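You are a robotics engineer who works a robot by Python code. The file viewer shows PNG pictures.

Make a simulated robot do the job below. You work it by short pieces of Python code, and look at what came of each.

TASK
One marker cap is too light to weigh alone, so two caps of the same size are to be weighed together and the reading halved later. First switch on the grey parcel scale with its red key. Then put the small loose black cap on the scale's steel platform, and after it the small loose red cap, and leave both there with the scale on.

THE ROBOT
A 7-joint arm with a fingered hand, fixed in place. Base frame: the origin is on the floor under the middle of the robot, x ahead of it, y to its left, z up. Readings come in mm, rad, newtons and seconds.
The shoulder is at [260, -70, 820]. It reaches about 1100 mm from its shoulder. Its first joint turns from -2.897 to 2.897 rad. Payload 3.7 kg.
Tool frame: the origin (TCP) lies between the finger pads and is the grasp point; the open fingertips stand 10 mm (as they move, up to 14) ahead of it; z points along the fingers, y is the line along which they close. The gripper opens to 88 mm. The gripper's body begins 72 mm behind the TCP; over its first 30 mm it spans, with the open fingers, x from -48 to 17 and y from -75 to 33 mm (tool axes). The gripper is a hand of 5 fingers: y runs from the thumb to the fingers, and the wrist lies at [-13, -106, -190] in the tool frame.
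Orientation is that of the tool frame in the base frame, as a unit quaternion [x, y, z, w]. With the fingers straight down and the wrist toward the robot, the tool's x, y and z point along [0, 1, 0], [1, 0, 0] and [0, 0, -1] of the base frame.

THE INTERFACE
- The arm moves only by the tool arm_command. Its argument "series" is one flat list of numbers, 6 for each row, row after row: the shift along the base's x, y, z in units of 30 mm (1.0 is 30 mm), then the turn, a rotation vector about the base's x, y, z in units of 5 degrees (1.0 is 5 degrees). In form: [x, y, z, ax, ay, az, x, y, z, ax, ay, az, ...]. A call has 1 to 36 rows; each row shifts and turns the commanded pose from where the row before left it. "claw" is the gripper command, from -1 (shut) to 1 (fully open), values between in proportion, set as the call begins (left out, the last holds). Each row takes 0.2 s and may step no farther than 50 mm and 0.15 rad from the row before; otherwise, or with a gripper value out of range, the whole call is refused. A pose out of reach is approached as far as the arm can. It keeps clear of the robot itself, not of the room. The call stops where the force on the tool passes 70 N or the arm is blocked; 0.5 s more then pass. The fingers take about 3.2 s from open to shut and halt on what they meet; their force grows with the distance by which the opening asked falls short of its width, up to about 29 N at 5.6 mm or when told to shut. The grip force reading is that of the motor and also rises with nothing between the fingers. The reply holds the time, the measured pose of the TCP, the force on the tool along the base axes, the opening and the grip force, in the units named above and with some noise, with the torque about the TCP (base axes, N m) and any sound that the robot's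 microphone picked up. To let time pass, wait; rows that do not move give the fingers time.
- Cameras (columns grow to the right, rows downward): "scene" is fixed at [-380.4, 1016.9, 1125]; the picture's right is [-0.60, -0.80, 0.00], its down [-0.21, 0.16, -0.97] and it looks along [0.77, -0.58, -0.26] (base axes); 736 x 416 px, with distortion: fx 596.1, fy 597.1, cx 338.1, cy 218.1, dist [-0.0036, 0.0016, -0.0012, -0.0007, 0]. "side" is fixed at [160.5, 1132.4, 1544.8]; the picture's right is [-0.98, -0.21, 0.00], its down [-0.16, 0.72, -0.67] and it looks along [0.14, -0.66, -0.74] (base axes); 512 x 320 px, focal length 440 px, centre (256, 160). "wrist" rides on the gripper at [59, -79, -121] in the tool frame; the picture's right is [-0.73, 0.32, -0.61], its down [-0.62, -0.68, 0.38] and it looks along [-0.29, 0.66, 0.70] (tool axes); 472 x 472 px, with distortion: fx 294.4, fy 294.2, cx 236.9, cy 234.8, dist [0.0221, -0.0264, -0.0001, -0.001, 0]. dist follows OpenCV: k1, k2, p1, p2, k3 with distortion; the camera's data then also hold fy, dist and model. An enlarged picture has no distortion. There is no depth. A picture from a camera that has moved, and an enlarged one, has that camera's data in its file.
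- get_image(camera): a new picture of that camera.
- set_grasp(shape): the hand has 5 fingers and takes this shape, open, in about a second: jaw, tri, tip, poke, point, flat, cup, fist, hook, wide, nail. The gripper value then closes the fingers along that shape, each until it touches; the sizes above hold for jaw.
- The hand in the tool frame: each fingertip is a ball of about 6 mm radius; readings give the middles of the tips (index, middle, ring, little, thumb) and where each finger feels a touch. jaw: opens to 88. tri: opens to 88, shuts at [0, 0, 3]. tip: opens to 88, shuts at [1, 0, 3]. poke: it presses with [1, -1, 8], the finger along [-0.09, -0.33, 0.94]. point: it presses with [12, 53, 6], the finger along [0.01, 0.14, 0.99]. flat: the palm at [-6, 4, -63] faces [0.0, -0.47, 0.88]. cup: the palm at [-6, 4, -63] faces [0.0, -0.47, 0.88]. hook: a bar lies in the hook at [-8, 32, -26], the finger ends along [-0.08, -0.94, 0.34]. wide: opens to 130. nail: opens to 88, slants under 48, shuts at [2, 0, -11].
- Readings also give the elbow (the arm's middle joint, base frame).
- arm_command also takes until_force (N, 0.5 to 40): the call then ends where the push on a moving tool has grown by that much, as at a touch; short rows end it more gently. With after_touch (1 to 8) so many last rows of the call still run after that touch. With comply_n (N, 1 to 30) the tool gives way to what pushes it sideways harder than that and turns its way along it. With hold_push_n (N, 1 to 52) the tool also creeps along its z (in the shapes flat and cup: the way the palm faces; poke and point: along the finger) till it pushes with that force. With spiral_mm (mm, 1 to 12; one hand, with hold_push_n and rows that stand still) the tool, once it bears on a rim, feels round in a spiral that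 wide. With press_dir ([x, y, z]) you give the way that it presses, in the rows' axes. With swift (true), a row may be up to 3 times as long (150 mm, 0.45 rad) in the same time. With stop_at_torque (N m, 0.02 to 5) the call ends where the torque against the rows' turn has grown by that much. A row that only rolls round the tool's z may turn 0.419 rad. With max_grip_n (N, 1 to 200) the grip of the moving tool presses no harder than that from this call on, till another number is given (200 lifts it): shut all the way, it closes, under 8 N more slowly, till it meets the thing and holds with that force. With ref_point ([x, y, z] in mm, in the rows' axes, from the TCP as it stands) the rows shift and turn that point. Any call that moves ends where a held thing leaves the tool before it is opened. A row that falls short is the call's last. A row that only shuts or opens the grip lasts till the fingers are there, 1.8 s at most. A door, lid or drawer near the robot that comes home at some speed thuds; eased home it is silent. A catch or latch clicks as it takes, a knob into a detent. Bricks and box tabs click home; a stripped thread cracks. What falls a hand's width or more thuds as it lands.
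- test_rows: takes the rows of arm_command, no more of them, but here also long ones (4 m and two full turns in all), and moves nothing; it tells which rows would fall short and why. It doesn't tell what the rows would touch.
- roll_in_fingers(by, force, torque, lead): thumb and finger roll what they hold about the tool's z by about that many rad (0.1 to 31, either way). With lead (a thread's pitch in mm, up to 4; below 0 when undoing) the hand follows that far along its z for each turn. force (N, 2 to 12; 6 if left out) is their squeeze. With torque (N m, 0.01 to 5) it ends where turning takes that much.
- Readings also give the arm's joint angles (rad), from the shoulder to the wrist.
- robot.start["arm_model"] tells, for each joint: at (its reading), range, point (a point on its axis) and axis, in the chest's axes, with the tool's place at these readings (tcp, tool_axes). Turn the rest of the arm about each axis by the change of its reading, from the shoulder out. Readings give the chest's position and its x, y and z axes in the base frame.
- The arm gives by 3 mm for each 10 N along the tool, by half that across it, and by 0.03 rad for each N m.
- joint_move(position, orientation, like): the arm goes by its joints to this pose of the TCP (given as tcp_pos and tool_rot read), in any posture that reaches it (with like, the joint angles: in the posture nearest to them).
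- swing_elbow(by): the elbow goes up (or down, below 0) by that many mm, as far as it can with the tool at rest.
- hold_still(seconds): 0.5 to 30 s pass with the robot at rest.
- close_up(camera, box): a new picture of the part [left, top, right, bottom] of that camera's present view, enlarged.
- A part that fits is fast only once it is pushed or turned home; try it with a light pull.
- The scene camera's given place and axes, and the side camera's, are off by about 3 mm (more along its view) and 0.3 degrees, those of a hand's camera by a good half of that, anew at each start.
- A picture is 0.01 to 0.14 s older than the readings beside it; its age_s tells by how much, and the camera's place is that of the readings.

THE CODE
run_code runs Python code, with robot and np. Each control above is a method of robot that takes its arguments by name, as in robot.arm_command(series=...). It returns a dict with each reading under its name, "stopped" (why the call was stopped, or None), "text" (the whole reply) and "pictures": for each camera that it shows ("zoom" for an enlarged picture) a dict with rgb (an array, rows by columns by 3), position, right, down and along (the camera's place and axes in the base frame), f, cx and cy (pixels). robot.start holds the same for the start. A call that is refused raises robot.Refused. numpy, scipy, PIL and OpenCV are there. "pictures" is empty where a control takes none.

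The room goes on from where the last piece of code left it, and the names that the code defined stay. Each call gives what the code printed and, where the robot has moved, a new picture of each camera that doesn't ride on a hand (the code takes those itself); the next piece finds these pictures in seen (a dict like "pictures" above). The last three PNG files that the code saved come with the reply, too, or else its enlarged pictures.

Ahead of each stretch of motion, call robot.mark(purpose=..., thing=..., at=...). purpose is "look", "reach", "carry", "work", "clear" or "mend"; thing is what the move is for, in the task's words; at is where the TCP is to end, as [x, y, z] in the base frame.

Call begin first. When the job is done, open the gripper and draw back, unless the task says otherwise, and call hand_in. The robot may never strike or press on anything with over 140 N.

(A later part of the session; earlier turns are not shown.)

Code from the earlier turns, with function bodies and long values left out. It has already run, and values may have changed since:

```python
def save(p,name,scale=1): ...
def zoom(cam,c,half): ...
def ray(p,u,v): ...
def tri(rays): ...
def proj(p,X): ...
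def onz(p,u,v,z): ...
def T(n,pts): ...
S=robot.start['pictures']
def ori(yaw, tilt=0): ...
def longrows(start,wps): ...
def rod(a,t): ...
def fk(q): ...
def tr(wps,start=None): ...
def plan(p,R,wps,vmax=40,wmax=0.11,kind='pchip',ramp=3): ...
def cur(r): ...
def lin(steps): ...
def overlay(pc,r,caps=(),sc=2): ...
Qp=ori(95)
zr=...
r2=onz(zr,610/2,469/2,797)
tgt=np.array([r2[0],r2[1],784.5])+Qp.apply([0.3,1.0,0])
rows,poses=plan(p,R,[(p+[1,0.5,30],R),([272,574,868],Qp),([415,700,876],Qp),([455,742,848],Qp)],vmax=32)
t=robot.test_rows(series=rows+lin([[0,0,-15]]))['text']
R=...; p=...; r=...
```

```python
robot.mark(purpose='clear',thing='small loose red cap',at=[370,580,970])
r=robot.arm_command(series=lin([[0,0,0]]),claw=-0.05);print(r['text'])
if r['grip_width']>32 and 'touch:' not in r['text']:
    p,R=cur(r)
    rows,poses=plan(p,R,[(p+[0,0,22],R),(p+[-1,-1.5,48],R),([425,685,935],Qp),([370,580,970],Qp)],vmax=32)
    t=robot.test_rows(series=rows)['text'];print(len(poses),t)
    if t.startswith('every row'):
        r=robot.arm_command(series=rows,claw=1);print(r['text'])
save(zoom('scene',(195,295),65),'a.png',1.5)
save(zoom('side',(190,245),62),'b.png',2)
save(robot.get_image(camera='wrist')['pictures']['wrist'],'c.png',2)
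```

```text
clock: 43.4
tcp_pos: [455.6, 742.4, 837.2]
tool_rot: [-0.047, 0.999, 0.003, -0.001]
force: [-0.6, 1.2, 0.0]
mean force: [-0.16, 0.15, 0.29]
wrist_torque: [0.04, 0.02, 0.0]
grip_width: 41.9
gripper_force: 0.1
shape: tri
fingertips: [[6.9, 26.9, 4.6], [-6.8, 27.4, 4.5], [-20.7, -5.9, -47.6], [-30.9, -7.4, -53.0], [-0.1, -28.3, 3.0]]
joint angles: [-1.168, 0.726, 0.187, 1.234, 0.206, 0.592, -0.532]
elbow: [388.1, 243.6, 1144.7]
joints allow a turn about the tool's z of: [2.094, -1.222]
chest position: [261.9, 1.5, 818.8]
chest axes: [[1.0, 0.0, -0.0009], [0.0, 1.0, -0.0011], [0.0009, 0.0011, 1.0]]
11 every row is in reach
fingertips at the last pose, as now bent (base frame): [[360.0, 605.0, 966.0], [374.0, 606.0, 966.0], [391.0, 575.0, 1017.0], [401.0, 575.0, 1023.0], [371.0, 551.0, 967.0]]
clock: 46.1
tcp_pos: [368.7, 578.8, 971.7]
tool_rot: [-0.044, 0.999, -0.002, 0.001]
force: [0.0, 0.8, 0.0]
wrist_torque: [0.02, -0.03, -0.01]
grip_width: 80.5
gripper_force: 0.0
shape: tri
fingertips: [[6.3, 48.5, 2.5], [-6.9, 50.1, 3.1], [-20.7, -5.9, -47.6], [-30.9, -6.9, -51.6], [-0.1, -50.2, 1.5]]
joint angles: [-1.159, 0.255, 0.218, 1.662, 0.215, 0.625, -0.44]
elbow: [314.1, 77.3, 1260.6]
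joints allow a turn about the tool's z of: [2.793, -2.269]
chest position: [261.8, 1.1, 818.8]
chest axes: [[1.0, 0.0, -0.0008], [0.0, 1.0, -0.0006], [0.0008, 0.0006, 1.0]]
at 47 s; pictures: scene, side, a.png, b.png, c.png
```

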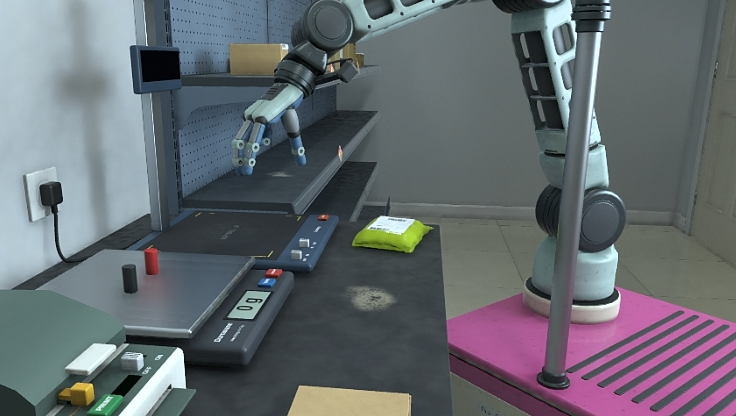

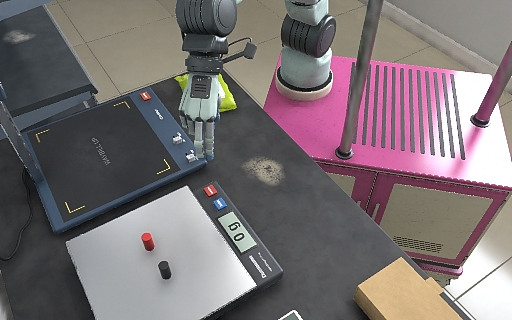

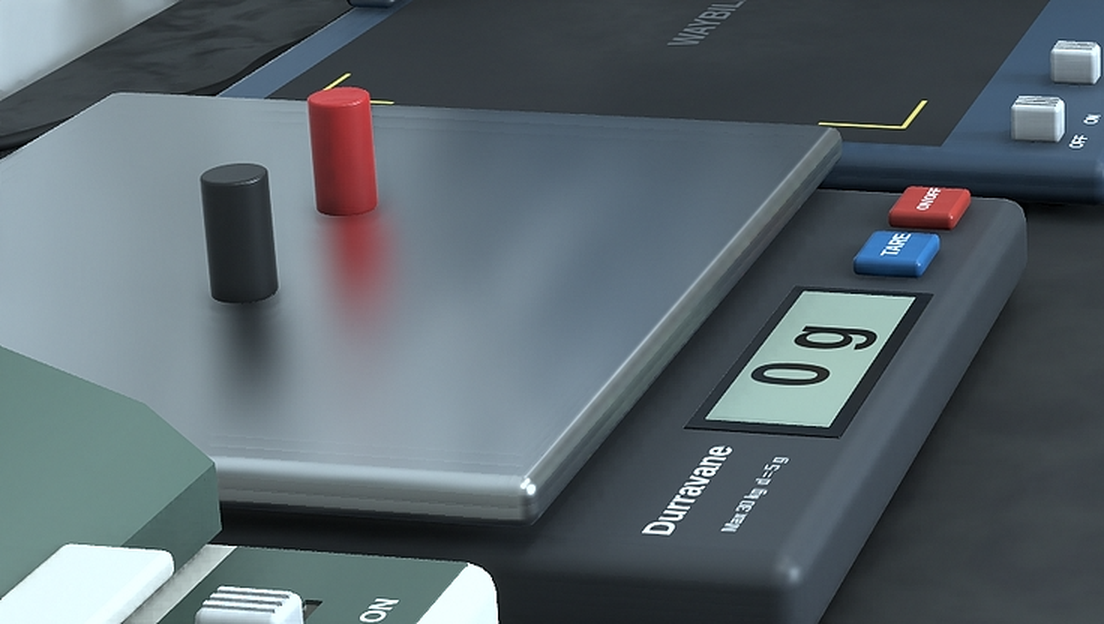

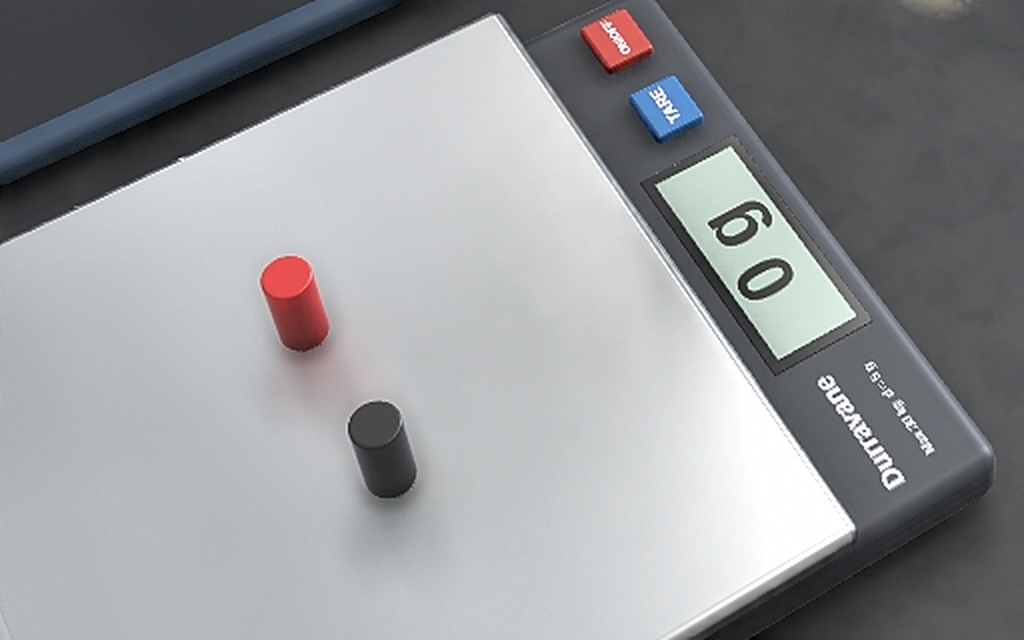

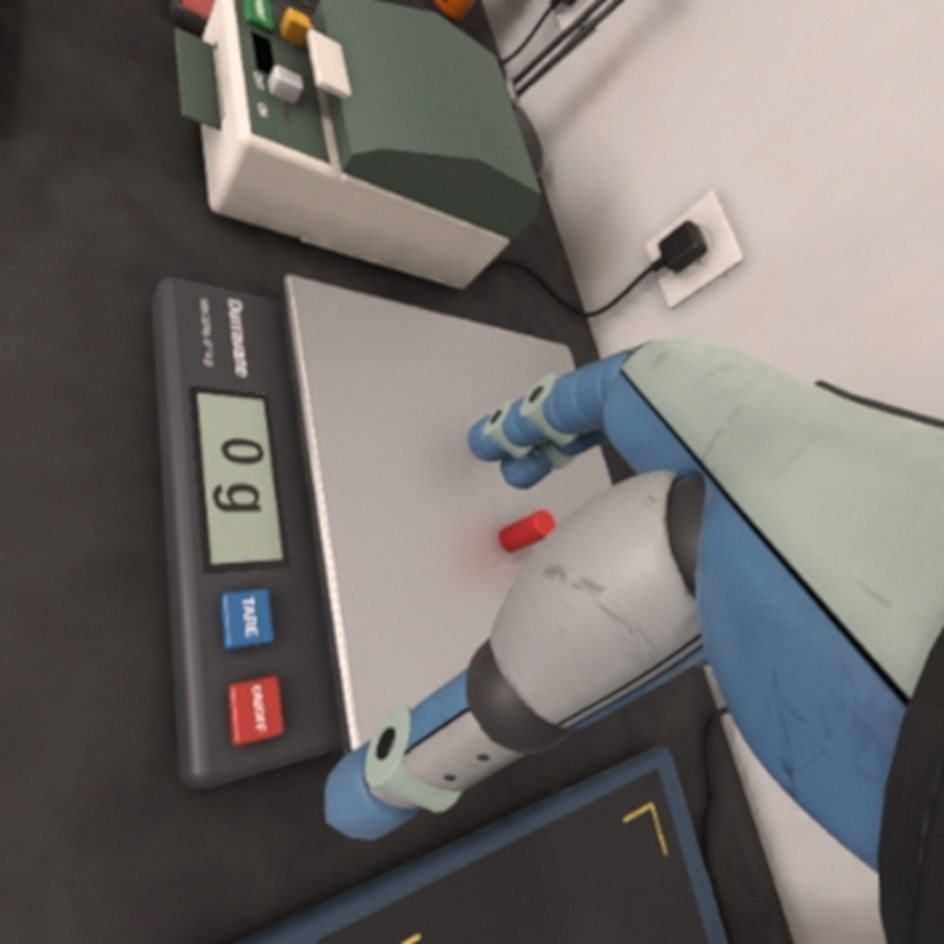

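```python
r=robot.hold_still(seconds=2);print(r['grip_width'])
save(zoom('side',(190,245),62),'b.png',2)
```

```text
80.5
at 51 s; pictures: scene, side, b.png
```

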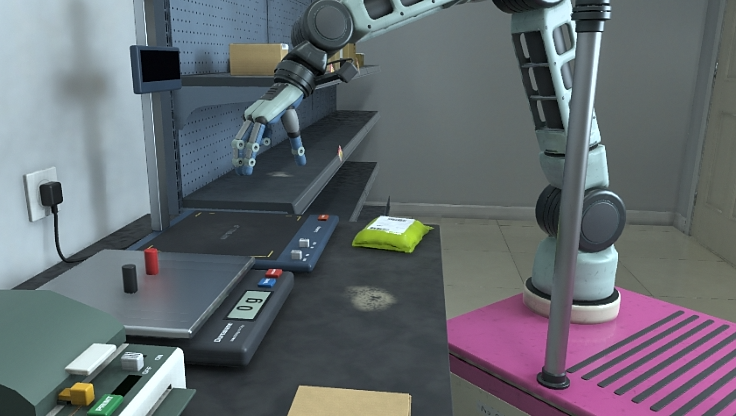

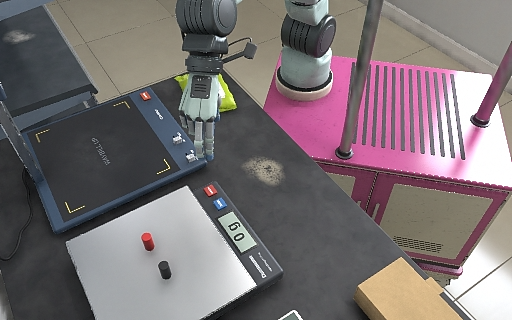

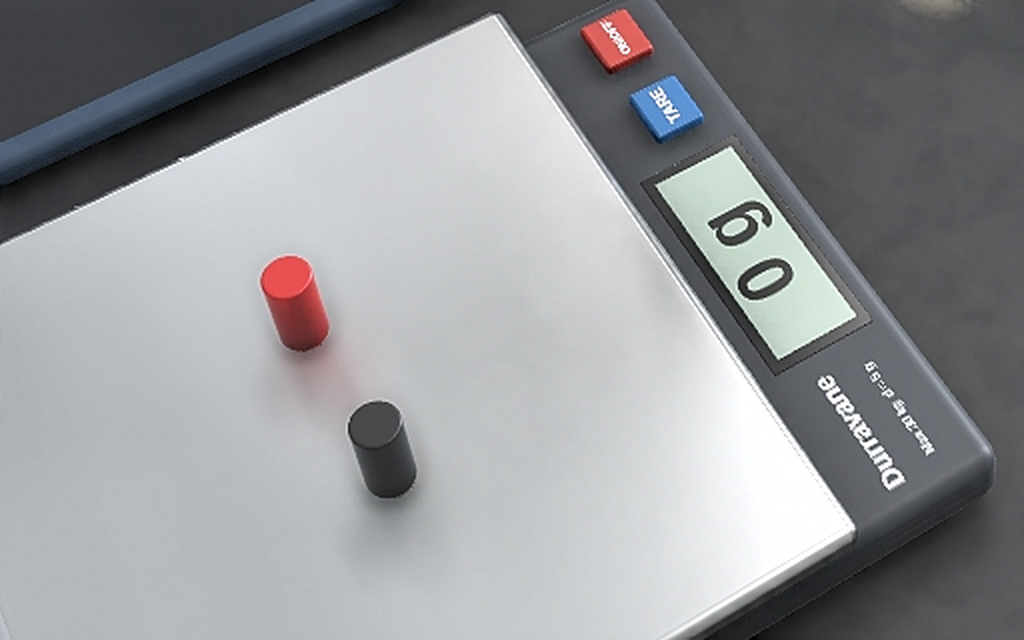

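Request:
hand_in()

```text
Handed in.
```

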